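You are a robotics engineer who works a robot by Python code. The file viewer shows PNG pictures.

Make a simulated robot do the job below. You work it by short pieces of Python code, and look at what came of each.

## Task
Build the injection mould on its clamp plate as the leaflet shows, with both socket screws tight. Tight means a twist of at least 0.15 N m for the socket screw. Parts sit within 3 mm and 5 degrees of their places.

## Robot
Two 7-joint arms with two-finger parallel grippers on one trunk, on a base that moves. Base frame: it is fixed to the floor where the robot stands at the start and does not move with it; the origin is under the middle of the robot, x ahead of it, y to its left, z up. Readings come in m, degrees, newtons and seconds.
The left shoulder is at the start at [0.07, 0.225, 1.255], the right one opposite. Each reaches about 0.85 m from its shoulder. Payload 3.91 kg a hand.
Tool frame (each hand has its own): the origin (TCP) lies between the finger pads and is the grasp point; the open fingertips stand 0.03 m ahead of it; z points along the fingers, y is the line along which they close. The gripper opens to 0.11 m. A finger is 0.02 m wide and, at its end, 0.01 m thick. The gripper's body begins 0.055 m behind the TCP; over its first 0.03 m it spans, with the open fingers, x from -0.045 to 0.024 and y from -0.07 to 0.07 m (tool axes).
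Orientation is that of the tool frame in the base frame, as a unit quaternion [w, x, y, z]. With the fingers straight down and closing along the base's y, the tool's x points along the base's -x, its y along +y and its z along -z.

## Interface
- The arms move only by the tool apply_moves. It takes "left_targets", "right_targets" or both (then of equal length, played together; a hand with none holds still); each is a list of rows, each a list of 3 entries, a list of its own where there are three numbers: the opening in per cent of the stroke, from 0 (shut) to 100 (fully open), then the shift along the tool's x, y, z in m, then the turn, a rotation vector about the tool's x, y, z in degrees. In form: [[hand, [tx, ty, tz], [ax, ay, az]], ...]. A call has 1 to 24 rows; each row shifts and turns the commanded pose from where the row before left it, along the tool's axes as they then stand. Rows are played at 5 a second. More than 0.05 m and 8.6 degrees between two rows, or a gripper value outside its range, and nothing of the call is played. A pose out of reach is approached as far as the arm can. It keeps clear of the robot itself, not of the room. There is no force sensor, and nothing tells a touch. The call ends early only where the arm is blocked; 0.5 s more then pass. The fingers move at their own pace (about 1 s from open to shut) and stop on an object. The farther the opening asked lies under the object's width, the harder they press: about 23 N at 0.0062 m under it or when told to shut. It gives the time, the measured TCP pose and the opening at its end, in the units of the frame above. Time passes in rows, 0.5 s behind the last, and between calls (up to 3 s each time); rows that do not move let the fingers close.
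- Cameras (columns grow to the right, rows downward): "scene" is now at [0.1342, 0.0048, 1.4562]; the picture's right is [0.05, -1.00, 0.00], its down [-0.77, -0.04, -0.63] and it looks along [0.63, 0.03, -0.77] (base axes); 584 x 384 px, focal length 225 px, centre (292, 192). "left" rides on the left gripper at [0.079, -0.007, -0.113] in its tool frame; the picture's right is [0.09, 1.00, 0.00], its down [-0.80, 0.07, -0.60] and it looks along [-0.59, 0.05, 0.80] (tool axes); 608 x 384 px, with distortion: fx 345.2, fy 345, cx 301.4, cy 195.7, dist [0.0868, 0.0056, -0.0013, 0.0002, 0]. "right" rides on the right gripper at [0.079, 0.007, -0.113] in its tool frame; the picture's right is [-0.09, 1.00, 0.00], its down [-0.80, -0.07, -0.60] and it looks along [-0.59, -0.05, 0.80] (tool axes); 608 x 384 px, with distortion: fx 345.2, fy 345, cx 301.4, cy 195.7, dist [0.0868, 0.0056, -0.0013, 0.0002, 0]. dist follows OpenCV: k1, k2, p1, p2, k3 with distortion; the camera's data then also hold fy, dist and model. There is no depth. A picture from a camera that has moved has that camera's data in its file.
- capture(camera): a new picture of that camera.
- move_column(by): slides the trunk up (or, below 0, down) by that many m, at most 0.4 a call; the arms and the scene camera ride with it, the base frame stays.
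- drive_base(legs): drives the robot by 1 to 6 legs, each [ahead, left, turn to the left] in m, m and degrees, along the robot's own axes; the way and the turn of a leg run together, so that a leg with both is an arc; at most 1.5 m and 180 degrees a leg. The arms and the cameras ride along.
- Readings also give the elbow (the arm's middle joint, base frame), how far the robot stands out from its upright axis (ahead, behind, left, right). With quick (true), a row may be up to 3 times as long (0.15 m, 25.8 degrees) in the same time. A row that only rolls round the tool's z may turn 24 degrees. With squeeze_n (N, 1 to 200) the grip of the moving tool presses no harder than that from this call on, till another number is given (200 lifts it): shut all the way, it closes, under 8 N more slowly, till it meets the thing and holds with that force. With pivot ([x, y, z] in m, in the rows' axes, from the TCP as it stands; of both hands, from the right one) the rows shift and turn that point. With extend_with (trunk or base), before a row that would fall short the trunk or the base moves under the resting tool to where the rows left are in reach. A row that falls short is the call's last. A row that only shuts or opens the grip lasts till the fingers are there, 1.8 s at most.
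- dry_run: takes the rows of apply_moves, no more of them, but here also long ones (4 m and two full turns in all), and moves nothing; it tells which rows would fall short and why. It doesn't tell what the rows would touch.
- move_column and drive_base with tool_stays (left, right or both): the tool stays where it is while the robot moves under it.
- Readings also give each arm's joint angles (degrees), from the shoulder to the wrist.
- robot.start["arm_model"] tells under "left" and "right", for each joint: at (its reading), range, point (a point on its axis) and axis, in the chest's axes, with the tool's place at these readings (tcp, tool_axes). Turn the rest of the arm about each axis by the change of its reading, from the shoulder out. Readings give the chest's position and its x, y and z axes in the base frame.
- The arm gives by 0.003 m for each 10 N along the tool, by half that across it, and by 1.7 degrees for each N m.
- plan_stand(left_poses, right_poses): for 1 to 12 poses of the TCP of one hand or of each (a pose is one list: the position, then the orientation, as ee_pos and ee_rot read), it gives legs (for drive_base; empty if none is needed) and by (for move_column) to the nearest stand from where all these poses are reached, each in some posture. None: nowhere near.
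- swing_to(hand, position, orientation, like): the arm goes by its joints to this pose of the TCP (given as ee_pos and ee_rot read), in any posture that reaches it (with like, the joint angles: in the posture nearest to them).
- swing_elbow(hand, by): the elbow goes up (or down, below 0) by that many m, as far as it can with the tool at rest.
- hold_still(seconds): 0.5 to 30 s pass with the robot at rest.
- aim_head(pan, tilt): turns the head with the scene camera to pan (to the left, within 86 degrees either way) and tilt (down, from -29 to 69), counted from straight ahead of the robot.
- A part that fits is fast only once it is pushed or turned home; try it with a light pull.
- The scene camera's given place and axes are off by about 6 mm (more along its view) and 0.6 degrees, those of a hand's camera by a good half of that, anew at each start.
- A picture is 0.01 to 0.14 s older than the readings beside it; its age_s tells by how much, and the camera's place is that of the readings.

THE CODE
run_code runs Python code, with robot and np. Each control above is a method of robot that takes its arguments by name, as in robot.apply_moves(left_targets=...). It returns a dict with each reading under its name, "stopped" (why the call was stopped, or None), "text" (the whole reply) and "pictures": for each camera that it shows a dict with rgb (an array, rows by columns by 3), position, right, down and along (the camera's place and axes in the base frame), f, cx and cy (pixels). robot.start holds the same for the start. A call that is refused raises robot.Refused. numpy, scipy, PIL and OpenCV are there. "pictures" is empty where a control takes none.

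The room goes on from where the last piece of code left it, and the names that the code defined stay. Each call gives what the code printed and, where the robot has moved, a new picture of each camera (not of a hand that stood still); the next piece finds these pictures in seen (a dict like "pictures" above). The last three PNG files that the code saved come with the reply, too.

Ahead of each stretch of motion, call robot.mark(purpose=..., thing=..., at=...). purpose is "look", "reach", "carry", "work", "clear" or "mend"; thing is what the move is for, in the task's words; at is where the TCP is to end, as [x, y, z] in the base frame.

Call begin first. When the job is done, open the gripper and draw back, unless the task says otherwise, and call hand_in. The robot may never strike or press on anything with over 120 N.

Request:
begin()

```text
The code runs in /workdir/runs/start0.
time: 0.0
left_ee_pos: [0.3859, 0.4448, 1.118]
left_ee_rot: [-0.001, 0.0, 1.0, 0.0]
left_grip_width: 0.1099
left_joint angles: [-1.7, 117.7, 5.4, 108.9, -83.5, 27.2, 112.2]
left_elbow: [0.0932, 0.4884, 1.394]
right_ee_pos: [0.3757, -0.2374, 1.1271]
right_ee_rot: [-0.001, -0.001, 1.0, -0.001]
right_grip_width: 0.1103
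right_joint angles: [-19.7, 133.1, 36.8, 129.0, -68.6, 36.0, 157.5]
right_elbow: [0.1573, -0.4367, 1.4498]
trunk travel left (down, up): [-0.75, 0.19]
robot x, y, heading: [-0.0036, 0.0038, 0.2]
stands out: [0.434, 0.265, 0.567, 0.512]
chest position: [0.0038, -0.0002, 1.2545]
chest axes: [[1.0, 0.0, -0.0029], [0.0, 1.0, -0.0007], [0.0029, 0.0007, 1.0]]
head pan, tilt: [2.6, 50.6]
at 0 s; pictures: scene, right, left
```

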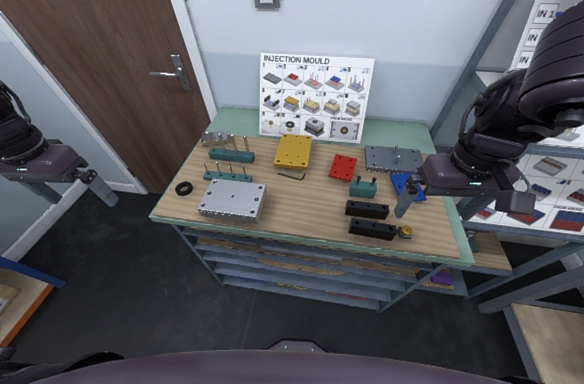

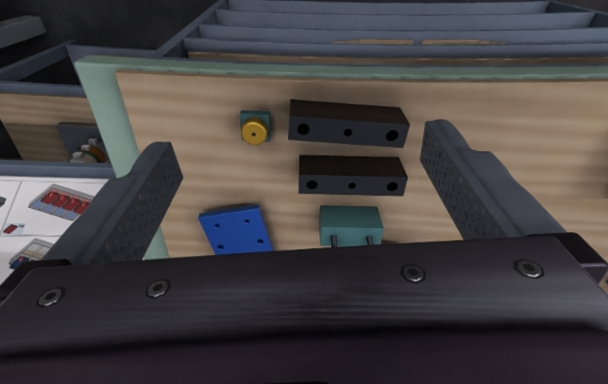

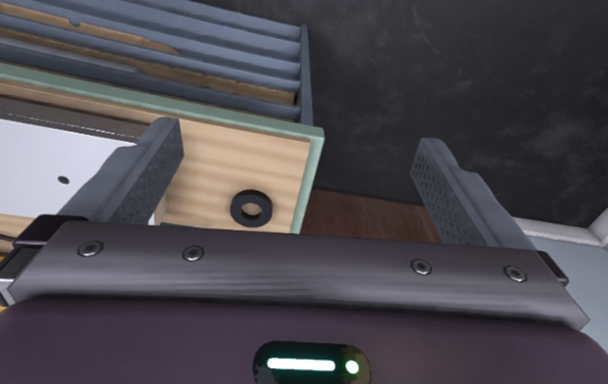

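```python
import cv2, numpy as np
from PIL import Image
st=robot.start
print({k:(v if k not in('pictures','text') else '...') for k,v in st.items()})
for k,p in st['pictures'].items():
    print(k,{a:(b if a!='rgb' else b.shape) for a,b in p.items()})
im=st['pictures']['scene']['rgb']
def crop(im,x0,y0,x1,y1,s,name):
    c=im[y0:y1,x0:x1]
    c=cv2.resize(c,None,fx=s,fy=s,interpolation=cv2.INTER_CUBIC)
    Image.fromarray(c).save(name)
crop(im,250,45,385,150,8,'a.png')
crop(im,150,110,480,270,4,'b.png')
```

```text
{'stopped': None, 'text': '...', 'time': 0.0, 'left_ee_pos': [0.3859, 0.4448, 1.118], 'left_ee_rot': [-0.001, 0.0, 1.0, 0.0], 'left_grip_width': 0.1099, 'left_joint angles': [-1.7, 117.7, 5.4, 108.9, -83.5, 27.2, 112.2], 'left_elbow': [0.0932, 0.4884, 1.394], 'right_ee_pos': [0.3757, -0.2374, 1.1271], 'right_ee_rot': [-0.001, -0.001, 1.0, -0.001], 'right_grip_width': 0.1103, 'right_joint angles': [-19.7, 133.1, 36.8, 129.0, -68.6, 36.0, 157.5], 'right_elbow': [0.1573, -0.4367, 1.4498], 'trunk travel left (down, up)': [-0.75, 0.19], 'robot x, y, heading': [-0.0036, 0.0038, 0.2], 'stands out': [0.434, 0.265, 0.567, 0.512], 'chest position': [0.0038, -0.0002, 1.2545], 'chest axes': [[1.0, 0.0, -0.0029], [0.0, 1.0, -0.0007], [0.0029, 0.0007, 1.0]], 'head pan, tilt': [2.6, 50.6], 'pictures': '...', 'arm_model': {'left': {'at': [-1.66, 117.69, 5.38, 108.85, -83.51, 27.16, 112.17], 'range': [[-66.0, 170.0], [-23.0, 147.0], [-147.0, 147.0], [2.0, 144.0], [-84.0, 84.0], [-115.0, 115.0], [-172.0, 172.0]], 'point': [[0.0664, 0.1541, 0.0005], [0.0664, 0.2241, 0.0005], [0.0675, 0.3037, 0.0424], [0.09, 0.4887, 0.1412], [0.3646, 0.4119, 0.1229], [0.3778, 0.4437, 0.0563], [0.3781, 0.4437, 0.0013]], 'axis': [[0.0, -1.0, -0.0007], [0.9997, 0.0, -0.0261], [-0.0121, -0.8852, -0.4651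], [0.0707, 0.4633, -0.8834], [-0.3337, -0.8236, -0.4586], [-0.926, 0.3775, -0.0042], [-0.0048, -0.0007, 1.0]], 'slides': [False, False, False, False, False, False, False], 'tcp': [0.3787, 0.4438, -0.1337], 'tool_axes': [[-1.0, 0.0002, -0.0048], [0.0002, 1.0, 0.0007], [0.0048, 0.0007, -1.0]]}, 'right': {'at': [-19.73, 133.1, 36.82, 129.01, -68.64, 35.95, 157.51], 'range': [[-66.0, 170.0], [-23.0, 147.0], [-147.0, 147.0], [2.0, 144.0], [-84.0, 84.0], [-115.0, 115.0], [-172.0, 172.0]], 'point': [[0.0664, -0.1559, 0.0003], [0.0664, -0.2259, 0.0002], [0.087, -0.2917, 0.0581], [0.1531, -0.4369, 0.1961], [0.3264, -0.2214, 0.1245], [0.3674, -0.2383, 0.064], [0.3677, -0.2383, 0.009]], 'axis': [[0.0, -1.0, -0.0007], [-0.9422, -0.0003, 0.335], [0.2289, -0.7306, 0.6433], [-0.369, 0.5464, 0.7519], [0.7448, -0.3101, 0.5908], [0.3834, 0.9236, 0.0014], [0.0048, -0.0004, -1.0]], 'slides': [False, False, False, False, False, False, False], 'tcp': [0.3683, -0.2384, -0.126], 'tool_axes': [[-1.0, 0.0009, -0.0048], [0.0009, 1.0, -0.0004], [0.0048, -0.0004, -1.0]]}}}
scene {'position': array([0.1342, 0.0048, 1.4562]), 'right': array([ 4.56e-02, -9.99e-01,  6.00e-04]), 'down': array([-0.7739, -0.0357, -0.6323]), 'along': array([ 0.6316,  0.0284, -0.7747]), 'f': 225.0, 'cx': 292.0, 'cy': 192.0, 'age_s': 0.02, 'rgb': (384, 584, 3)}
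right {'position': array([ 0.2961, -0.2302,  1.2406]), 'right': array([ 0.089 ,  0.996 , -0.0016]), 'down': array([ 0.8017, -0.0707,  0.5936]), 'along': array([ 0.5912, -0.0542, -0.8048]), 'f': 345.2, 'cx': 301.4, 'cy': 195.7, 'fy': 345.0, 'dist': array([ 0.0868,  0.0056, -0.0013,  0.0002,  0.    ]), 'model': 'radial', 'age_s': 0.046, 'rgb': (384, 608, 3)}
left {'position': array([0.3084, 0.438 , 1.231 ]), 'right': array([-8.830e-02,  9.961e-01,  5.000e-04]), 'down': array([0.8016, 0.0708, 0.5937]), 'along': array([ 0.5913,  0.0528, -0.8047]), 'f': 345.2, 'cx': 301.4, 'cy': 195.7, 'fy': 345.0, 'dist': array([ 0.0868,  0.0056, -0.0013,  0.0002,  0.    ]), 'model': 'radial', 'age_s': 0.037, 'rgb': (384, 608, 3)}
at 0 s; pictures: a.png, b.png
```

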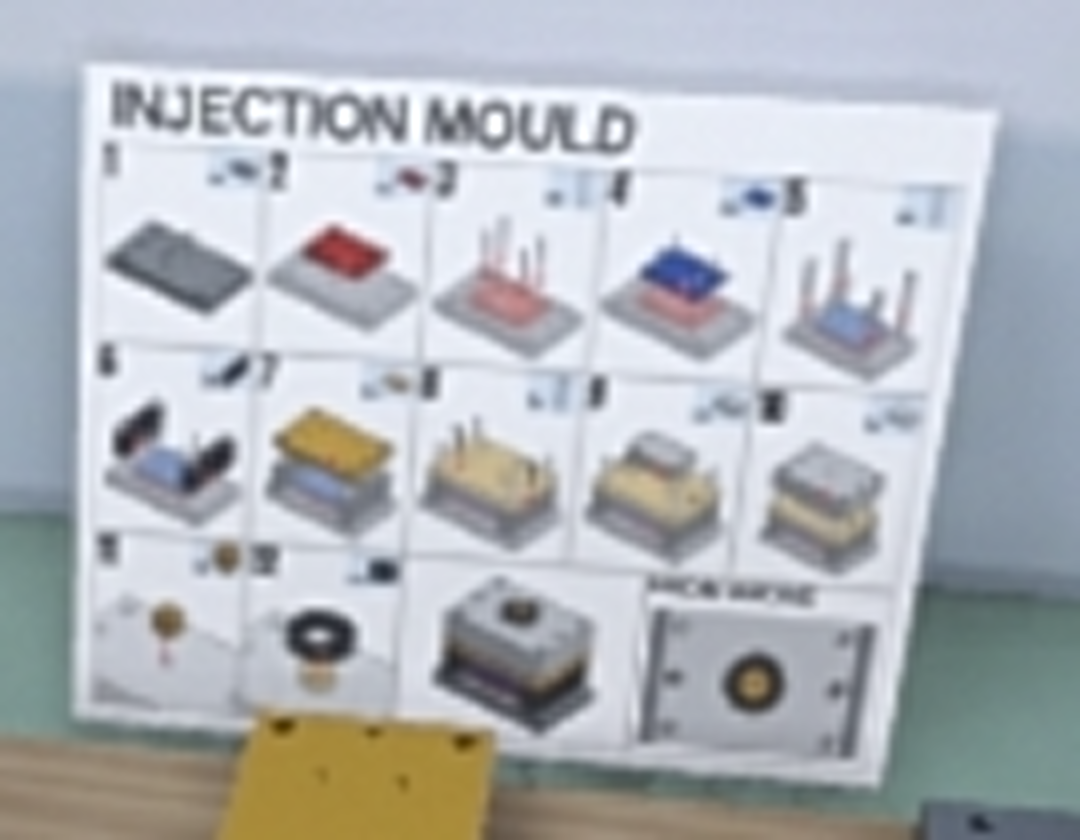

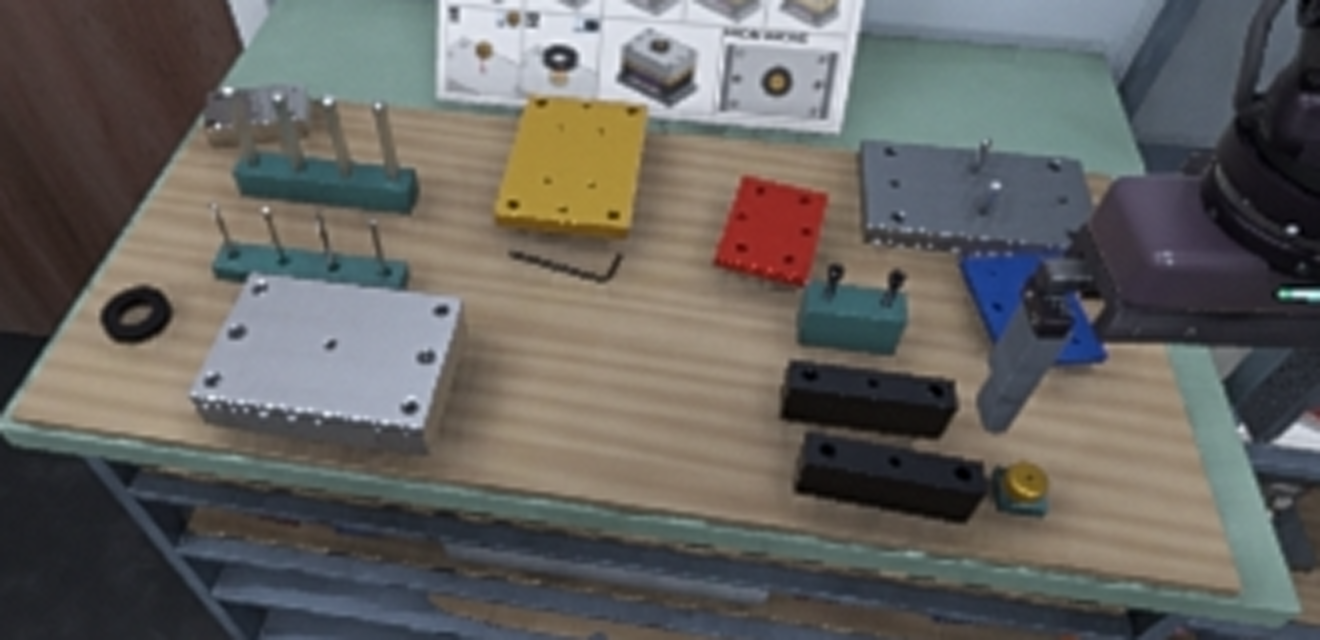

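```python
from scipy.spatial.transform import Rotation as Rot
np.set_printoptions(precision=4,suppress=True,linewidth=150)
def camR(p):
    R=np.array([p['right'],p['down'],p['along']],float).T
    u,s,vt=np.linalg.svd(R); return u@vt
def Kof(p): return np.array([[p['f'],0,p['cx']],[0,p.get('fy',p['f']),p['cy']],[0,0,1.]])
def ray(p,uv):
    uv=np.array(uv,float).reshape(-1,1,2)
    d=np.array(p.get('dist',np.zeros(5)),float)
    n=cv2.undistortPointsIter(uv,Kof(p),d,None,None,(cv2.TERM_CRITERIA_COUNT|cv2.TERM_CRITERIA_EPS,50,1e-9)).reshape(-1,2)
    v=np.c_[n,np.ones(len(n))]@camR(p).T
    v/=np.linalg.norm(v,axis=1)[:,None]
    return v[0] if len(v)==1 else v
def proj(p,X):
    X=np.array(X,float).reshape(-1,3)
    c=(X-np.array(p['position']))@camR(p)
    uv,_=cv2.projectPoints(c,np.zeros(3),np.zeros(3),Kof(p),np.array(p.get('dist',np.zeros(5)),float))
    uv=uv.reshape(-1,2)
    return uv[0] if len(uv)==1 else uv
def onz(p,uv,z):
    v=np.atleast_2d(ray(p,uv)); o=np.array(p['position'])
    t=(z-o[2])/v[:,2]
    r=o+v*t[:,None]
    return r[0] if len(r)==1 else r
def tri(obs):
    A=np.zeros((3,3));b=np.zeros(3)
    for p,uv in obs:
        v=ray(p,uv);M=np.eye(3)-np.outer(v,v);A+=M;b+=M@np.array(p['position'])
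    X=np.linalg.solve(A,b)
    return X,[np.round(proj(p,X)-np.array(uv),1) for p,uv in obs]
P0=st['pictures']
def sb(x,y): return (150+(x+.5)/4-.5,110+(y+.5)/4-.5)
print('bush',tri([(P0['scene'],sb(1027,479)),(P0['right'],(254,134))]))
print('sp1',tri([(P0['scene'],sb(895,461)),(P0['right'],(348,132))]))
print('sp2',tri([(P0['scene'],sb(873,383)),(P0['right'],(352,185))]))
print('ring',tri([(P0['scene'],sb(136,310)),(P0['left'],(251,209))]))
print('corner',tri([(P0['scene'],sb(1238,590)),(P0['right'],(116,72))]))
print('cav',tri([(P0['scene'],sb(331,345)),(P0['left'],(64,180))]))
crop(P0['right']['rgb'],180,80,440,270,4,'a.png')
```

```text
bush (array([ 0.4537, -0.2927,  0.9176]), [array([0.4, 0.9]), array([1. , 2.4])])
sp1 (array([ 0.4519, -0.1984,  0.9354]), [array([0.3, 1.2]), array([0.9, 3.3])])
sp2 (array([ 0.517 , -0.1947,  0.933 ]), [array([0.1, 1.3]), array([0.4, 3.3])])
ring (array([0.6099, 0.396 , 0.869 ]), [array([-0.1,  1.7]), array([-0.4,  4.3])])
corner (array([ 0.3836, -0.4062,  0.9139]), [array([0.5, 0.3]), array([1.4, 0.9])])
cav (array([0.5463, 0.2051, 0.916 ]), [array([-0.1,  1.2]), array([-0.4,  3.5])])
at 0 s; pictures: a.png
```

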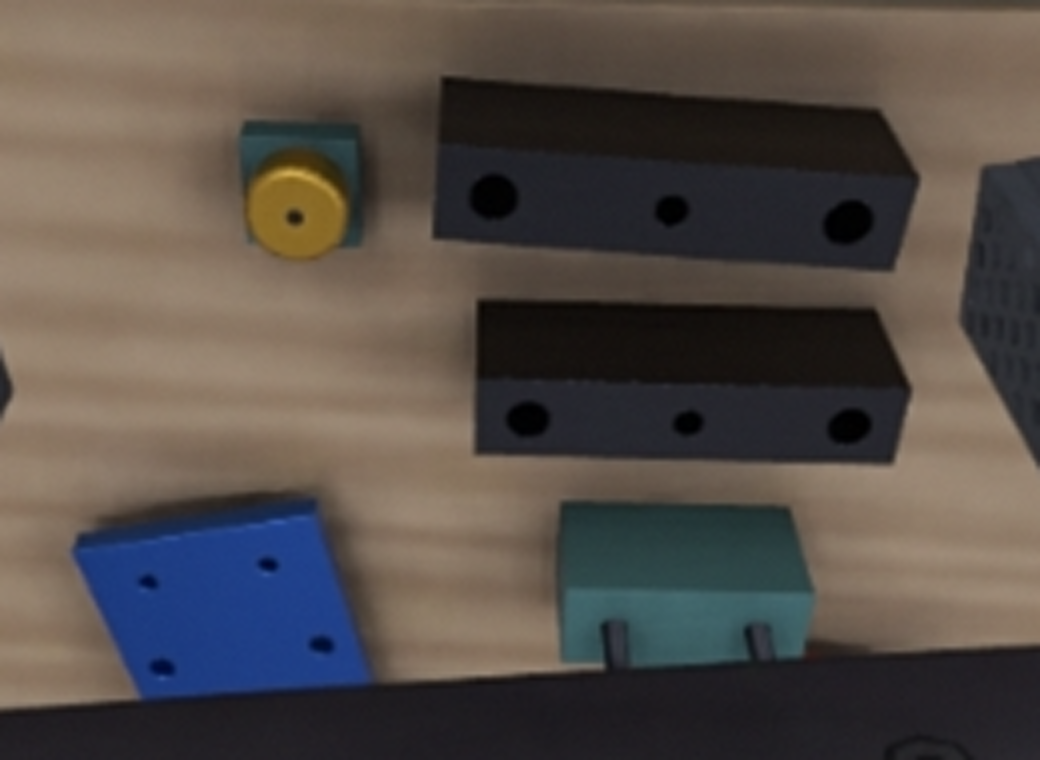

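```python
S=P0['scene']
zt=0.88
def show(n,pts,z):
    print(n); print(np.round(onz(S,[sb(*p) for p in pts],z),3))
show('table',[(10,425),(1238,590),(1100,175),(205,95)],zt)
show('clamp',[(862,143),(1078,157),(866,228),(890,152),(894,184),(898,217),(1055,164),(981,166),(987,208)],zt+0.02)
show('red',[(745,177),(828,193),(808,275),(716,258)],zt+0.01)
show('yellow',[(531,97),(648,106),(630,227),(496,215)],zt+0.02)
show('cav',[(249,275),(461,299),(427,421),(194,395)],zt+0.04)
show('key',[(512,255),(603,279),(621,256)],zt+0.003)
show('core',[(208,115),(305,110),(212,90)],zt+0.025)
show('pillars',[(252,160),(298,164),(345,170),(392,176)],zt+0.025)
show('pins',[(233,254),(282,259),(333,266),(385,271)],zt+0.015)
show('leaf',[(437,100),(840,132)],zt)
```

```text
table
[[ 0.491  0.447  0.88 ]
 [ 0.4   -0.431  0.88 ]
 [ 0.819 -0.475  0.88 ]
 [ 0.904  0.422  0.88 ]]
clamp
[[ 0.832 -0.245  0.9  ]
 [ 0.82  -0.446  0.9  ]
 [ 0.715 -0.23   0.9  ]
 [ 0.819 -0.269  0.9  ]
 [ 0.774 -0.265  0.9  ]
 [ 0.73  -0.261  0.9  ]
 [ 0.809 -0.421  0.9  ]
 [ 0.803 -0.351  0.9  ]
 [ 0.745 -0.342  0.9  ]]
red
[[ 0.789 -0.131  0.89 ]
 [ 0.77  -0.206  0.89 ]
 [ 0.665 -0.175  0.89 ]
 [ 0.682 -0.098  0.89 ]]
yellow
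[[ 0.889  0.078  0.9  ]
 [ 0.88  -0.04   0.9  ]
 [ 0.706 -0.023  0.9  ]
 [ 0.716  0.097  0.9  ]]
cav
[[0.616 0.286 0.92 ]
 [0.599 0.112 0.92 ]
 [0.483 0.122 0.92 ]
 [0.498 0.294 0.92 ]]
key
[[ 0.684  0.08   0.883]
 [ 0.659 -0.     0.883]
 [ 0.687 -0.016  0.883]]
core
[[0.839 0.392 0.905]
 [0.851 0.298 0.905]
 [0.879 0.4   0.905]]
pillars
[[0.774 0.33  0.905]
 [0.77  0.286 0.905]
 [0.764 0.241 0.905]
 [0.758 0.196 0.905]]
pins
[[0.662 0.32  0.895]
 [0.659 0.276 0.895]
 [0.652 0.23  0.895]
 [0.649 0.185 0.895]]
leaf
[[ 0.906  0.178  0.88 ]
 [ 0.873 -0.234  0.88 ]]
at 0 s; pictures: none, as the robot has not moved
```

```python
from scipy.optimize import least_squares
AM=st['arm_model']
def fk_chest(hand,q,full=False):
    m=AM[hand]; R=np.eye(3); t=np.zeros(3); pts=[]
    for i in range(7):
        a=np.array(m['axis'][i]); a=a/np.linalg.norm(a); p=np.array(m['point'][i])
        pts.append(R@p+t)
        Ri=Rot.from_rotvec(a*np.radians(q[i]-m['at'][i])).as_matrix()
        t=R@(p-Ri@p)+t; R=R@Ri
    T=R@np.array(m['tcp'])+t
    A=R@np.array(m['tool_axes']).T
    return (T,A,np.array(pts)) if full else (T,A)
for h in('left','right'):
    T,A,pts=fk_chest(h,AM[h]['at'],True)
    print(h,np.linalg.norm(np.diff(pts,axis=0),axis=1),np.linalg.norm(pts[3]-pts[1]),np.linalg.norm(pts[5]-pts[3]),np.linalg.norm(T-pts[5]))
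    print(fk_chest(h,[0,0,0,0,0,0,0],True))
for z in(0.1,0.2,0.3,0.4): print(z,onz(S,[(298,340),(272,346),(325,350)],z))
# leaflet top corners
for z in (1.1,1.13,1.16): 
    a=onz(S,[(260.3,52.8),(375,58.5)],z); print(z,a,np.linalg.norm(a[0]-a[1]))
print(onz(S,[(205,285),(380,310),(225,285)],0.0))
def qd(yaw=0):
    R=Rot.from_euler('z',yaw,degrees=True)*Rot.from_quat([0,1,0,0]); q=R.as_quat(); return [q[3],q[0],q[1],q[2]]
print(robot.plan_stand(right_poses=[[0.76,-0.34,0.92]+qd(0),[0.76,-0.34,1.1]+qd(0),[0.76,-0.34,0.92]+qd(90),[0.72,-0.15,0.9]+qd(0)]))
crop(S['rgb'],150,200,480,384,3,'a.png')
```

```text
left [0.07   0.09   0.2109 0.2857 0.075  0.055 ] 0.3006103956951589 0.30341695733758856 0.190002157882483
(array([ 0.0687,  0.2248, -0.8494]), array([[-1.    ,  0.    ,  0.0028],
       [ 0.    ,  1.    ,  0.0008],
       [-0.0028,  0.0008, -1.    ]]), array([[ 0.0664,  0.1541,  0.0005],
       [ 0.0664,  0.2241,  0.0005],
       [ 0.0667,  0.2242, -0.0895],
       [ 0.0873,  0.2244, -0.2994],
       [ 0.0681,  0.2246, -0.5845],
       [ 0.0682,  0.2246, -0.6594],
       [ 0.0684,  0.2247, -0.7144]]))
right [0.07   0.09   0.2109 0.2857 0.075  0.055 ] 0.30069037231012236 0.32065068220728926 0.190002157882483
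(array([ 0.0686, -0.2254, -0.8498]), array([[-1.    ,  0.    ,  0.0026],
       [ 0.    ,  1.    ,  0.0007],
       [-0.0026,  0.0006, -1.    ]]), array([[ 0.0664, -0.1559,  0.0003],
       [ 0.0664, -0.2259,  0.0002],
       [ 0.0667, -0.2258, -0.0898],
       [ 0.0873, -0.2257, -0.2998],
       [ 0.068 , -0.2255, -0.5848],
       [ 0.0682, -0.2254, -0.6598],
       [ 0.0683, -0.2254, -0.7148]]))
0.1 [[ 0.2752 -0.02    0.1   ]
 [ 0.2441  0.109   0.1   ]
 [ 0.2398 -0.1546  0.1   ]]
0.2 [[ 0.2648 -0.0181  0.2   ]
 [ 0.236   0.1013  0.2   ]
 [ 0.232  -0.1428  0.2   ]]
0.3 [[ 0.2544 -0.0163  0.3   ]
 [ 0.2279  0.0936  0.3   ]
 [ 0.2242 -0.1311  0.3   ]]
0.4 [[ 0.244  -0.0145  0.4   ]
 [ 0.2198  0.0859  0.4   ]
 [ 0.2164 -0.1193  0.4   ]]
1.1 [[ 1.1592  0.1823  1.1   ]
 [ 1.1222 -0.2797  1.1   ]] 0.46349241165542815
1.13 [[ 1.0729  0.1674  1.13  ]
 [ 1.0389 -0.2557  1.13  ]] 0.4244559929309398
1.16 [[ 0.9866  0.1524  1.16  ]
 [ 0.9557 -0.2318  1.16  ]] 0.38541957420645107
[[ 0.5475  0.5667  0.    ]
 [ 0.4549 -0.4968  0.    ]
 [ 0.5532  0.442   0.    ]]
{'stopped': None, 'text': 'legs: [[0.15, 0.0, 0.0], [0.0, 0.0, 15.0]]\nby: 0.0', 'legs': [[0.15, 0.0, 0.0], [0.0, 0.0, 15.0]], 'by': 0.0, 'pictures': {}}
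at 0 s; pictures: scene, a.png
```

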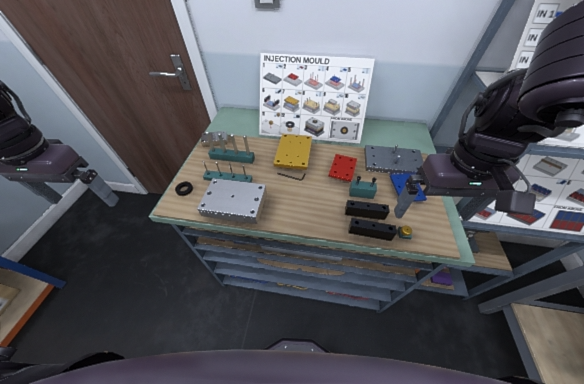

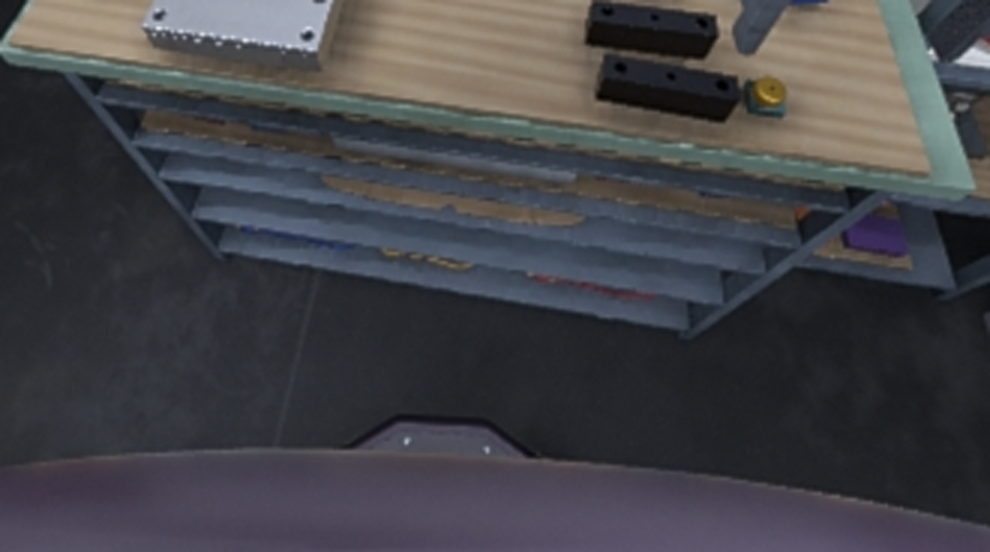

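```python
th=np.radians(-5.9); U=np.array([np.cos(th),np.sin(th),0]); V=np.array([-np.sin(th),np.cos(th),0])
def uv(X): X=np.atleast_2d(X); return np.c_[X@U,X@V,X[:,2]]
print('scene feet',uv(onz(S,[(223,286),(379,312)],0)))
print('left cam foot',uv(onz(P0['left'],[(304,24)],0)))
print('foot tri',tri([(S,(223,286)),(P0['left'],(304,24))]))
print('top edge L',uv(onz(P0['left'],[(323,128),(0,66)],0.88)))
print('top edge R',uv(onz(P0['right'],[(78,58),(607,69)],0.88)))
print('top corner L',tri([(S,sb(2,428)),(P0['left'],(323,129))]))
print('top corner R',tri([(S,sb(1297,608)),(P0['right'],(77,59))]))
R_=P0['right']
def rb(x,y): return (180+(x+.5)/4-.5,80+(y+.5)/4-.5)
for z in (0.915,0.925,0.935):
    a=onz(R_,[rb(441,143),rb(918,178),rb(893,270),rb(434,238),rb(493,197),rb(848,221)],z)
    print(z,np.linalg.norm(a[0]-a[1]),np.linalg.norm(a[1]-a[2]),np.linalg.norm(a[4]-a[5]))
crop(P0['left']['rgb'],0,0,400,240,3,'a.png')
```

```text
scene feet [[ 0.4972  0.5068  0.    ]
 [ 0.4919 -0.4407  0.    ]]
left cam foot [[0.4834 0.5193 0.    ]]
foot tri (array([ 0.5478,  0.465 , -0.0318]), [array([-0.6,  1.3]), array([-1. ,  2.6])])
top edge L [[0.4206 0.5225 0.88  ]
 [0.4217 0.211  0.88  ]]
top edge R [[ 0.4219 -0.4141  0.88  ]
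 [ 0.4282  0.0971  0.88  ]]
top corner L (array([0.5006, 0.4795, 0.8424]), [array([-1.1,  2.7]), array([-2.1,  7.2])])
top corner R (array([ 0.3672, -0.4255,  0.9287]), [array([0.3, 0.1]), array([0.9, 0.4])])
0.915 0.12015025511829704 0.025924059669608587 0.09155982038224235
0.925 0.11646013671785797 0.025127866190812254 0.08874778658671895
0.935 0.11277001831741884 0.024331672712015976 0.08593575279119556
at 0 s; pictures: a.png
```

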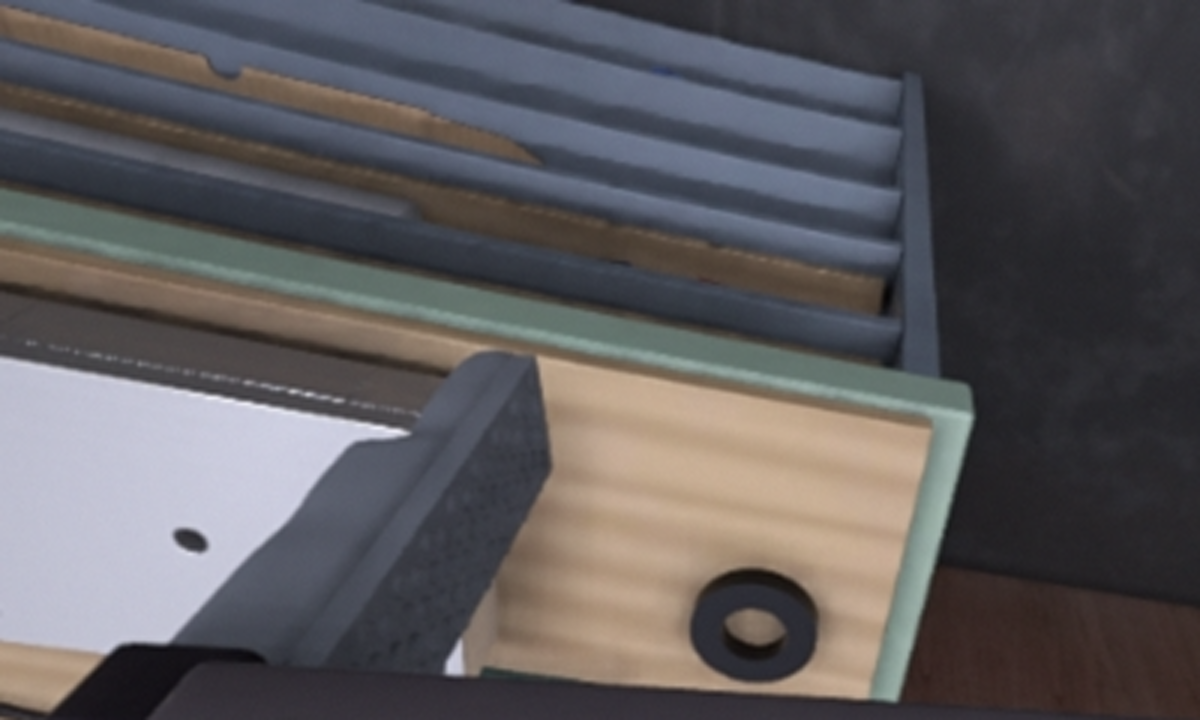

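```python
LOG=[]
def keep(r,tag=''):
    global last
    last=r; LOG.append((tag,r)); return r
robot.mark(purpose='reach',thing='injection mould parts on the bench',at=[0.53,-0.46,1.127])
r=keep(robot.drive_base(legs=[[0.174,-0.183,-5.9]]),'drive')
print(r['text'])
```

```text
time: 2.5
left_ee_pos: [0.5928, 0.2025, 1.1185]
left_ee_rot: [0.0, 0.054, 0.999, -0.001]
left_grip_width: 0.1099
left_joint angles: [-1.7, 117.7, 5.4, 108.8, -83.5, 27.2, 112.2]
left_elbow: [0.3073, 0.2764, 1.3946]
right_ee_pos: [0.5091, -0.4745, 1.1267]
right_ee_rot: [-0.002, 0.055, 0.998, 0.0]
right_grip_width: 0.1103
right_joint angles: [-19.8, 133.1, 36.8, 129.0, -68.6, 36.0, 157.5]
right_elbow: [0.2705, -0.6476, 1.4511]
trunk travel left (down, up): [-0.75, 0.19]
robot x, y, heading: [0.1607, -0.1982, -6.2]
stands out: [0.434, 0.265, 0.566, 0.512]
chest position: [0.1662, -0.1969, 1.2549]
chest axes: [[0.9941, -0.1081, -0.0033], [0.1081, 0.9941, -0.0002], [0.0033, -0.0001, 1.0]]
head pan, tilt: [2.6, 50.6]
at 2 s; pictures: scene, right, left
```

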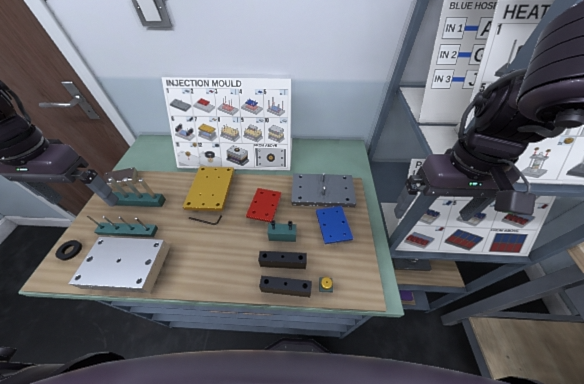

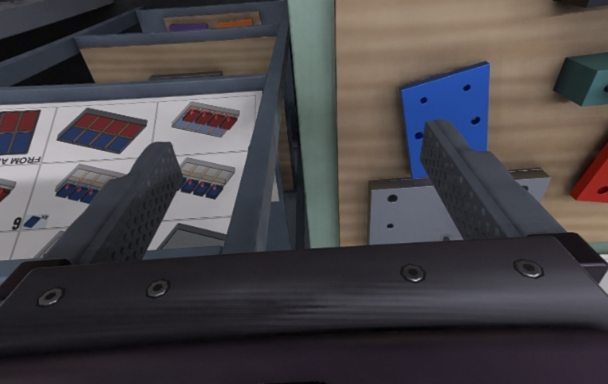

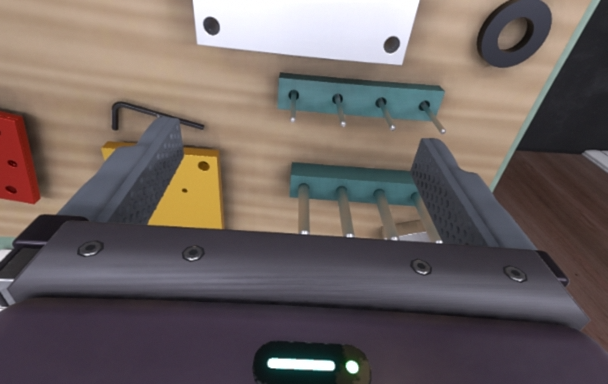

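```python
P1={k:seen[k] for k in seen}
crop(P1['scene']['rgb'],330,0,584,384,3,'a.png')
crop(P1['scene']['rgb'],40,140,380,320,4,'b.png')
crop(P1['left']['rgb'],80,0,560,260,3,'c.png')
```

```text
at 2 s; pictures: a.png, b.png, c.png
```

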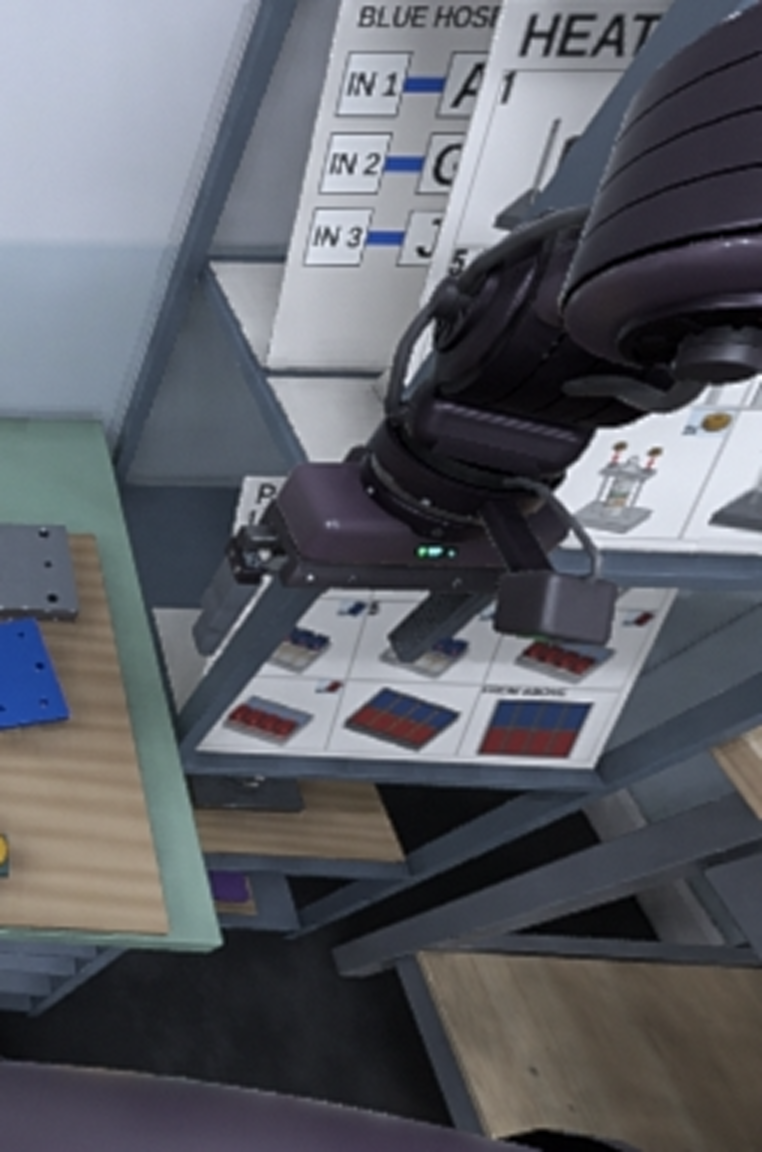

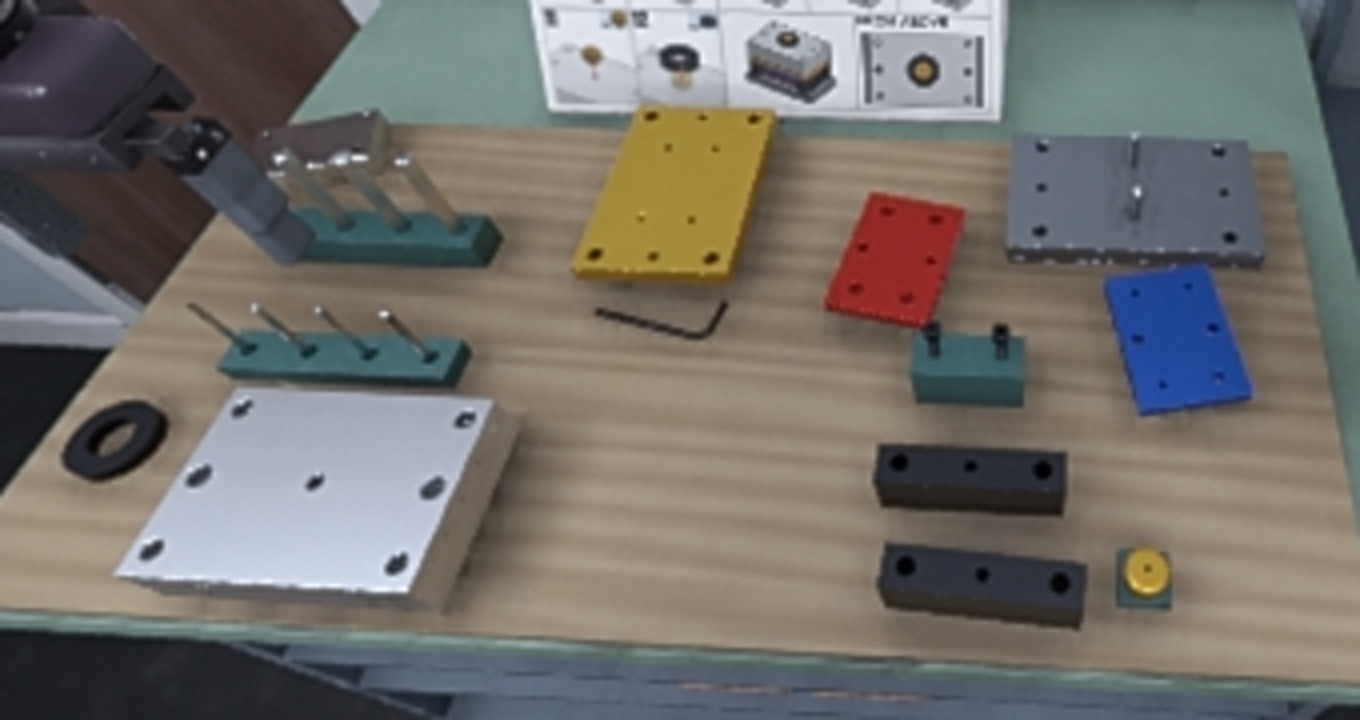

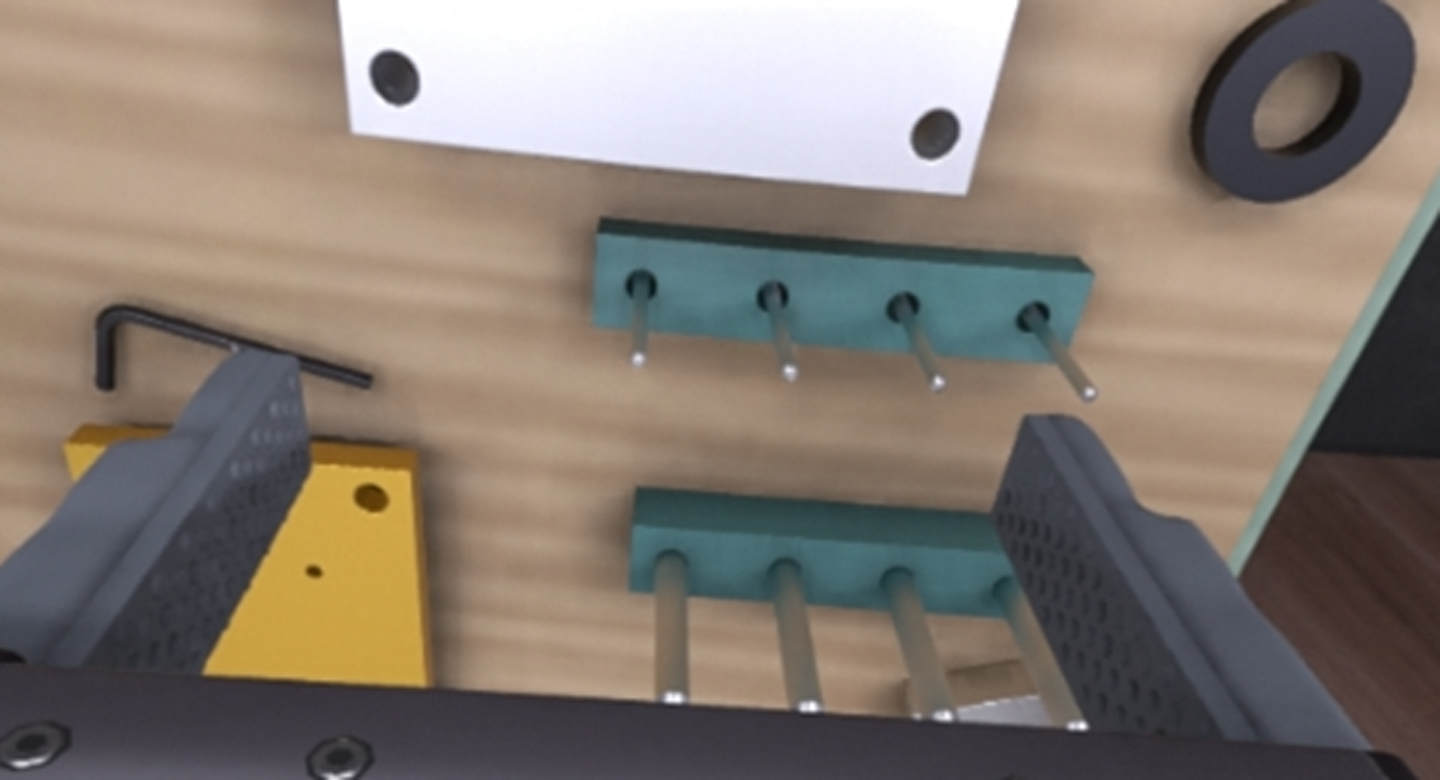

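```python
S1=P1['scene'];R1=P1['right'];L1=P1['left']
def vline(obs):
    A=[];b=[]
    for p,uv_ in obs:
        v=ray(p,uv_);n=np.array([-v[1],v[0]]);n/=np.linalg.norm(n);A.append(n);b.append(n@np.array(p['position'])[:2])
    return np.linalg.lstsq(np.array(A),np.array(b),rcond=None)[0]
x=vline([(S1,(330+290/3,600/3)),(S1,(330+200/3,735/3)),(R1,(245,245)),(R1,(268,130))]);print(x,uv(np.r_[x,0]))
print('shelf corner',tri([(S1,(330+187/3,757/3)),(R1,(273,84))]))
def sb1(x,y): return (40+(x+.5)/4-.5,140+(y+.5)/4-.5)
def lb1(x,y): return (80+(x+.5)/3-.5,0+(y+.5)/3-.5)
def T2(n,obs):
    X,e=tri(obs);print(n,X,uv(X)[0],e);return X
a=T2('clampNL',[(S,sb(898,217)),(S1,sb1(1040,231))])
a=T2('clampFL',[(S,sb(890,152)),(S1,sb1(1042,148))])
a=T2('clampFR',[(S,sb(1055,164)),(S1,sb1(1218,151))])
a=T2('clampNR',[(R1,(392.5,198)),(S1,sb1(1230,237))])
a=T2('cavFR',[(S,sb(441,310)),(S1,sb1(465,419)),(L1,lb1(394,77))])
b=T2('cavFL',[(S,sb(260,288)),(S1,sb1(242,408)),(L1,lb1(935,134))]);print(np.linalg.norm(a-b))
c=T2('cavNR',[(S,sb(409,407)),(S1,sb1(396,564))]);print(np.linalg.norm(a-c))
a=T2('yelNL',[(S,sb(513,204)),(S1,sb1(594,254)),(L1,lb1(371,497))])
a=T2('blue',[(R_,rb(148,582)),(S1,sb1(1218,376)),(R1,(423.5,100))])
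a=T2('blue',[(R_,rb(268,565)),(S1,sb1(1162,385)),(R1,(466.5,87.5))])
a=T2('key',[(S,sb(512,255)),(S1,sb1(597,312)),(L1,lb1(372,381))])
a=T2('pin',[(S,sb(385,271)),(S1,sb1(430,357)),(L1,lb1(641,285))])
a=T2('pintop',[(S,sb(376,222)),(S1,sb1(385,316)),(L1,lb1(638,358))])
a=T2('piltop',[(S,sb(380,107)),(S1,sb1(403,160)),(L1,lb1(673,700))])
```

```text
[ 0.5692 -0.5222] [[ 0.6199 -0.4609  0.    ]]
shelf corner (array([ 0.5597, -0.5218,  0.8287]), [array([-0.1, -0.3]), array([-0.3, -0.7])])
clampNL [ 0.7228 -0.2583  0.9054] [ 0.7455 -0.1827  0.9054] [array([0.2, 0.3]), array([-0.2, -0.3])]
clampFL [ 0.8112 -0.2673  0.9049] [ 0.8344 -0.1825  0.9049] [array([0.2, 0.4]), array([-0.3, -0.4])]
clampFR [ 0.7894 -0.4101  0.9147] [ 0.8274 -0.3268  0.9147] [array([0.2, 0.3]), array([-0.3, -0.3])]
clampNR [ 0.7007 -0.4028  0.9075] [ 0.7384 -0.3286  0.9075] [array([0.2, 2.8]), array([-0. ,  1.1])]
cavFR [0.5778 0.1267 0.9231] [0.5617 0.1854 0.9231] [array([-0.8,  1.5]), array([-1.1,  0.3]), array([-4.7,  7.5])]
cavFL [0.5933 0.2721 0.926 ] [0.5622 0.3316 0.926 ] [array([-0.9,  1. ]), array([-1.7,  0.3]), array([-7. ,  6.1])]
0.14617629852076947
cavNR [0.488  0.1337 0.927 ] [0.4717 0.1831 0.927 ] [array([0.3, 0.5]), array([-0.4, -0.5])]
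0.09016248449112566
yelNL [0.7252 0.0854 0.8975] [0.7126 0.1595 0.8975] [array([-0.9,  1.6]), array([-0.3,  0.4]), array([-3.3,  6. ])]
blue [ 0.5851 -0.3683  0.9025] [ 0.6198 -0.3062  0.9025] [array([-1. ,  1.9]), array([-0.7,  1.6]), array([-0.8,  2.2])]
blue [ 0.581  -0.3286  0.9026] [ 0.6117 -0.2671  0.9026] [array([-1.2,  1.8]), array([-0.7,  1.5]), array([-0.7,  2.1])]
key [0.6911 0.0855 0.8683] [0.6786 0.1561 0.8683] [array([-1.1,  1.3]), array([-0.2,  0.4]), array([-3.7,  5.6])]
pin [0.6477 0.1891 0.8883] [0.6249 0.2547 0.8883] [array([-0.9,  1.5]), array([-1. ,  0.1]), array([-4.8,  5.8])]
pintop [0.6473 0.1887 0.946 ] [0.6244 0.2542 0.946 ] [array([-1.5,  1.7]), array([-0.6, -0.4]), array([-6.1,  5.5])]
piltop [0.7582 0.1992 0.9762] [0.7338 0.276  0.9762] [array([-1. ,  1.3]), array([0.1, 0.4]), array([-3.2,  5.7])]
at 2 s; pictures: none, as the robot has not moved
```

```python
def axes_at(hand,q):
    m=AM[hand]; R=np.eye(3); out=[]
    for i in range(7):
        a=np.array(m['axis'][i]); a=a/np.linalg.norm(a); out.append(R@a)
        R=R@Rot.from_rotvec(a*np.radians(q[i]-m['at'][i])).as_matrix()
    return np.array(out)
print(axes_at('left',[0]*7)); print(axes_at('right',[0]*7))
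def chest(r): return np.array(r['chest position']),np.array(r['chest axes']).T
def fk(hand,q,ch):
    T,A,p=fk_chest(hand,q,True); c,Rc=ch
    return Rc@T+c,Rc@A,p@Rc.T+c
RB=Rot.from_euler('z',th).as_matrix()   # bench frame -> base frame
def B(u,v,z): return RB@np.array([u,v,z])
def Rdown(yaw=0,tilt=0,roll=0):
    # bench-relative: yaw about the vertical, tilt: fingers lean towards tool -x (forward for yaw 0)
    return RB@Rot.from_euler('z',yaw,degrees=True).as_matrix()@np.diag([-1.,1,-1])@Rot.from_euler('y',-tilt,degrees=True).as_matrix()@Rot.from_euler('x',roll,degrees=True).as_matrix()
def ik(hand,p,R,ch,q0=None,elz=None,w=0.0):
    rg=np.array(AM[hand]['range']); q0=np.clip(np.array(q0 if q0 is not None else AM[hand]['at'],float),rg[:,0]+.1,rg[:,1]-.1)
    def f(q):
        T,A,pts=fk(hand,q,ch)
        e=[(T-p)*100,Rot.from_matrix(A@R.T).as_rotvec()*30,(q-q0)*2e-4]
        if elz is not None: e.append([(pts[3][2]-elz)*w])
        return np.concatenate(e)
    s=least_squares(f,q0,bounds=(rg[:,0],rg[:,1]),max_nfev=60)
    T,A,pts=fk(hand,s.x,ch)
    return s.x,np.linalg.norm(T-p),np.degrees(np.linalg.norm(Rot.from_matrix(A@R.T).as_rotvec())),pts
POST=np.array([0.62,-0.461])
def postclear(pts):
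    q=uv(pts)[:,:2]; d=9
    for a,b in zip(q[1:-1],q[2:]):
        for t in np.linspace(0,1,15): d=min(d,np.linalg.norm(a+(b-a)*t-POST))
    return d
ch=chest(last); print(uv(ch[0]))
print(Rdown(0,30))
for dz in(0,-0.1,0.08):
  c2=(ch[0]+[0,0,dz],ch[1])
  for elz in (1.6,1.3,1.0):
    q,e,a,pts=ik('right',B(0.79,-0.255,0.94),Rdown(0),c2,last['right_joint angles'],elz+dz,1.0)
    print(dz,elz,np.round(q),round(e,4),round(a,1),uv(pts[3])[0],round(postclear(pts),3))
```

```text
[[ 0.     -1.     -0.0007]
 [ 1.     -0.      0.0029]
 [-0.0028 -0.0006  1.    ]
 [-0.     -1.     -0.0007]
 [ 1.     -0.      0.0028]
 [ 0.     -1.     -0.0008]
 [-0.0028 -0.0008  1.    ]]
[[ 0.     -1.     -0.0007]
 [-1.     -0.0001 -0.0027]
 [ 0.0027  0.0007 -1.    ]
 [-0.     -1.     -0.0007]
 [-1.      0.0001 -0.0025]
 [-0.0001 -1.     -0.0007]
 [ 0.0026  0.0007 -1.    ]]
[[ 0.1856 -0.1788  1.2549]]
[[-0.8614  0.1028  0.4974]
 [ 0.089   0.9947 -0.0514]
 [-0.5     0.     -0.866 ]]
0 1.6 [-66. 147.  52.  96. -50.  15. 154.] 0.1028 13.6 [ 0.4927 -0.5565  1.3493] 0.031
0 1.3 [-66. 147.  52.  96. -50.  15. 154.] 0.1028 13.6 [ 0.4927 -0.5565  1.3493] 0.031
0 1.0 [-66. 147.  52.  96. -50.  15. 154.] 0.1028 13.6 [ 0.4927 -0.5565  1.3493] 0.031
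-0.1 1.6 [-66. 147.  65.  92. -65.  18. 151.] 0.0797 12.5 [ 0.4923 -0.5545  1.2535] 0.035
-0.1 1.3 [-66. 147.  65.  92. -65.  18. 151.] 0.0797 12.5 [ 0.4923 -0.5545  1.2535] 0.035
-0.1 1.0 [-66. 147.  65.  92. -65.  18. 151.] 0.0797 12.5 [ 0.4923 -0.5545  1.2535] 0.035
0.08 1.6 [-66. 147.  43.  99. -39.  11. 155.] 0.1368 14.9 [ 0.4925 -0.5584  1.4266] 0.027
0.08 1.3 [-66. 147.  43.  99. -39.  11. 155.] 0.1368 14.9 [ 0.4925 -0.5584  1.4266] 0.027
0.08 1.0 [-66. 147.  43.  99. -39.  11. 155.] 0.1368 14.9 [ 0.4925 -0.5584  1.4266] 0.027
at 2 s; pictures: none, as the robot has not moved
```

```python
import time
def fkv(hand,Q,ch):
    # vectorised FK
    m=AM[hand]; n=len(Q); R=np.tile(np.eye(3),(n,1,1)); t=np.zeros((n,3)); pts=[];ax=[]
    for i in range(7):
        a=np.array(m['axis'][i]); a=a/np.linalg.norm(a); p=np.array(m['point'][i])
        pts.append(R@p+t); ax.append(R@a)
        Ri=Rot.from_rotvec(np.radians(Q[:,i]-m['at'][i])[:,None]*a).as_matrix()
        t=np.einsum('nij,nj->ni',R,p-Ri@p)+t; R=R@Ri
    T=R@np.array(m['tcp'])+t; A=R@np.array(m['tool_axes']).T
    c,Rc=ch
    return T@Rc.T+c,Rc@A,np.stack(pts,1)@Rc.T+c,np.stack(ax,1)@Rc.T
def ikall(hand,p,R,ch,n=300,margin=2,seed=0):
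    rg=np.array(AM[hand]['range'],float); lo=rg[:,0]+margin; hi=rg[:,1]-margin
    Q=np.random.default_rng(seed).uniform(lo,hi,(n,7))
    for it in range(70):
        T,A,pts,ax=fkv(hand,Q,ch)
        e=np.c_[p-T,0.3*Rot.from_matrix(R@A.transpose(0,2,1)).as_rotvec()]
        J=np.concatenate([np.cross(ax,T[:,None]-pts),0.3*ax],2).transpose(0,2,1)
        lam=0.01 if it<20 else 2e-4
        dq=np.einsum('nji,nj->ni',J,np.linalg.solve(J@J.transpose(0,2,1)+lam*np.eye(6),e[...,None])[...,0])
        act=((Q<=lo+1e-6)&(dq<0))|((Q>=hi-1e-6)&(dq>0)); J=J*(~act)[:,None,:]
        dq=np.einsum('nji,nj->ni',J,np.linalg.solve(J@J.transpose(0,2,1)+lam*np.eye(6),e[...,None])[...,0])
        Q=np.clip(Q+np.clip(np.degrees(dq),-25,25),lo,hi)
    T,A,pts,ax=fkv(hand,Q,ch)
    e=np.c_[p-T,0.3*Rot.from_matrix(R@A.transpose(0,2,1)).as_rotvec()]
    ok=np.linalg.norm(e,axis=1)<5e-4
    return Q[ok],pts[ok]
def listik(hand,p,R,ch,k=8):
    Q,pts=ikall(hand,p,R,ch)
    if len(Q)==0: print('  none');return
    o=np.argsort(pts[:,3,2]); 
    for i in o[np.linspace(0,len(o)-1,min(k,len(o))).astype(int)]:
        print('  ',np.round(Q[i]),uv(pts[i,3])[0].round(3),round(postclear(pts[i]),3))
for dz in(0,-0.08):
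  c2=(ch[0]+[0,0,dz],ch[1])
  print(dz,'right mould');listik('right',B(0.79,-0.255,0.94),Rdown(0),c2)
  print(dz,'left mould');listik('left',B(0.79,-0.255,0.94),Rdown(0),c2)
  print(dz,'left pillar');listik('left',B(0.735,0.41,0.97),Rdown(0),c2)
```

```text
0 right mould
   [  40.  -10.  -13.   67.    1. -108.   15.] [ 0.454 -0.349  1.04 ] 0.154
   [  40.   -9.  -16.   67.   10. -108.    8.] [ 0.455 -0.352  1.041] 0.155
   [  41.   -8.  -21.   65.   25. -108.   -3.] [ 0.461 -0.356  1.045] 0.158
   [  45.   -7.  -27.   61.   45. -110.  -19.] [ 0.472 -0.358  1.057] 0.158
   [  51.   -8.  -35.   51.   70. -113.  -40.] [ 0.49  -0.353  1.081] 0.158
   [  88.    4. -100.   43.  -82.    6.  129.] [ 0.551 -0.409  1.242] 0.082
   [  88.    4. -100.   43.  -82.    6.  129.] [ 0.551 -0.409  1.242] 0.082
   [ 107.   -2. -143.   60.  -47.   39.  159.] [ 0.542 -0.384  1.326] 0.108
0 left mould
   [ 66. -21. -11.  22. -55. -88.  79.] [ 0.514 -0.067  1.158] 0.267
   [ 66. -21. -11.  22. -55. -88.  79.] [ 0.514 -0.067  1.158] 0.267
   [ 66. -21. -11.  22. -55. -88.  79.] [ 0.514 -0.067  1.158] 0.267
   [ 66. -21. -11.  22. -55. -88.  79.] [ 0.514 -0.067  1.158] 0.267
   [ 66. -21. -11.  22. -55. -88.  79.] [ 0.514 -0.067  1.158] 0.267
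   [ 66. -21. -11.  22. -55. -88.  79.] [ 0.514 -0.067  1.158] 0.267
   [ 68. -21. -12.  18. -57. -86.  81.] [ 0.518 -0.067  1.168] 0.267
   [ 72. -21. -15.  12. -59. -80.  83.] [ 0.523 -0.069  1.186] 0.267
0 left pillar
   [  46.   29.   25.   52.    1. -104.  -38.] [0.453 0.196 1.09 ] 0.625
   [  48.   30.   16.   49.   27. -104.  -59.] [0.458 0.199 1.098] 0.625
   [  54.   31.    8.   39.   51. -103.  -80.] [0.474 0.199 1.122] 0.625
   [ 65.  29.   8.  23.  68. -95. -98.] [0.498 0.194 1.164] 0.623
   [  80.   30.   23.    4.   73.  -72. -105.] [0.509 0.2   1.228] 0.622
   [  92.   37. -144.   16.  -72.   51.   77.] [0.501 0.214 1.247] 0.625
   [  93.   37.  141.   18.   71.   50. -153.] [0.486 0.235 1.252] 0.625
   [ 102.   32.  142.   36.   56.   51. -170.] [0.499 0.214 1.291] 0.624
-0.08 right mould
   [ 102.    4. -111.   50.  -82.   22.  135.] [ 0.547 -0.41   1.229] 0.085
   [ 102.    4. -111.   50.  -82.   22.  135.] [ 0.547 -0.41   1.229] 0.085
   [ 102.    4. -111.   50.  -82.   22.  135.] [ 0.547 -0.41   1.229] 0.085
   [ 102.    4. -111.   50.  -82.   22.  135.] [ 0.547 -0.41   1.229] 0.085
   [ 102.    4. -111.   50.  -82.   22.  135.] [ 0.547 -0.41   1.229] 0.085
   [ 102.    4. -111.   50.  -82.   22.  135.] [ 0.547 -0.41   1.229] 0.085
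   [ 102.    4. -113.   51.  -81.   23.  136.] [ 0.546 -0.41   1.232] 0.086
   [ 117.   -2. -143.   64.  -49.   46.  160.] [ 0.525 -0.387  1.297] 0.116
-0.08 left mould
  none
-0.08 left pillar
   [  73.   39.   34.   20.  -76. -113.   30.] [0.476 0.239 1.123] 0.625
   [  74.   34.  -14.   20.   76. -113. -104.] [0.501 0.207 1.123] 0.625
   [ 85.  44.   6.   4. -79. -92.  35.] [0.469 0.255 1.175] 0.625
   [ 104.   37.  141.   22.   76.   59. -151.] [0.482 0.235 1.217] 0.625
   [-64. 142.  10.  40. -57.  59.  96.] [0.476 0.228 1.261] 0.625
   [-64. 142.  10.  40. -57.  59.  96.] [0.476 0.228 1.261] 0.625
   [-59. 143.   1.  47. -42.  61. 109.] [0.469 0.226 1.28 ] 0.625
   [-56. 145. -10.  53. -23.  63. 125.] [0.467 0.219 1.295] 0.625
at 2 s; pictures: none, as the robot has not moved
```

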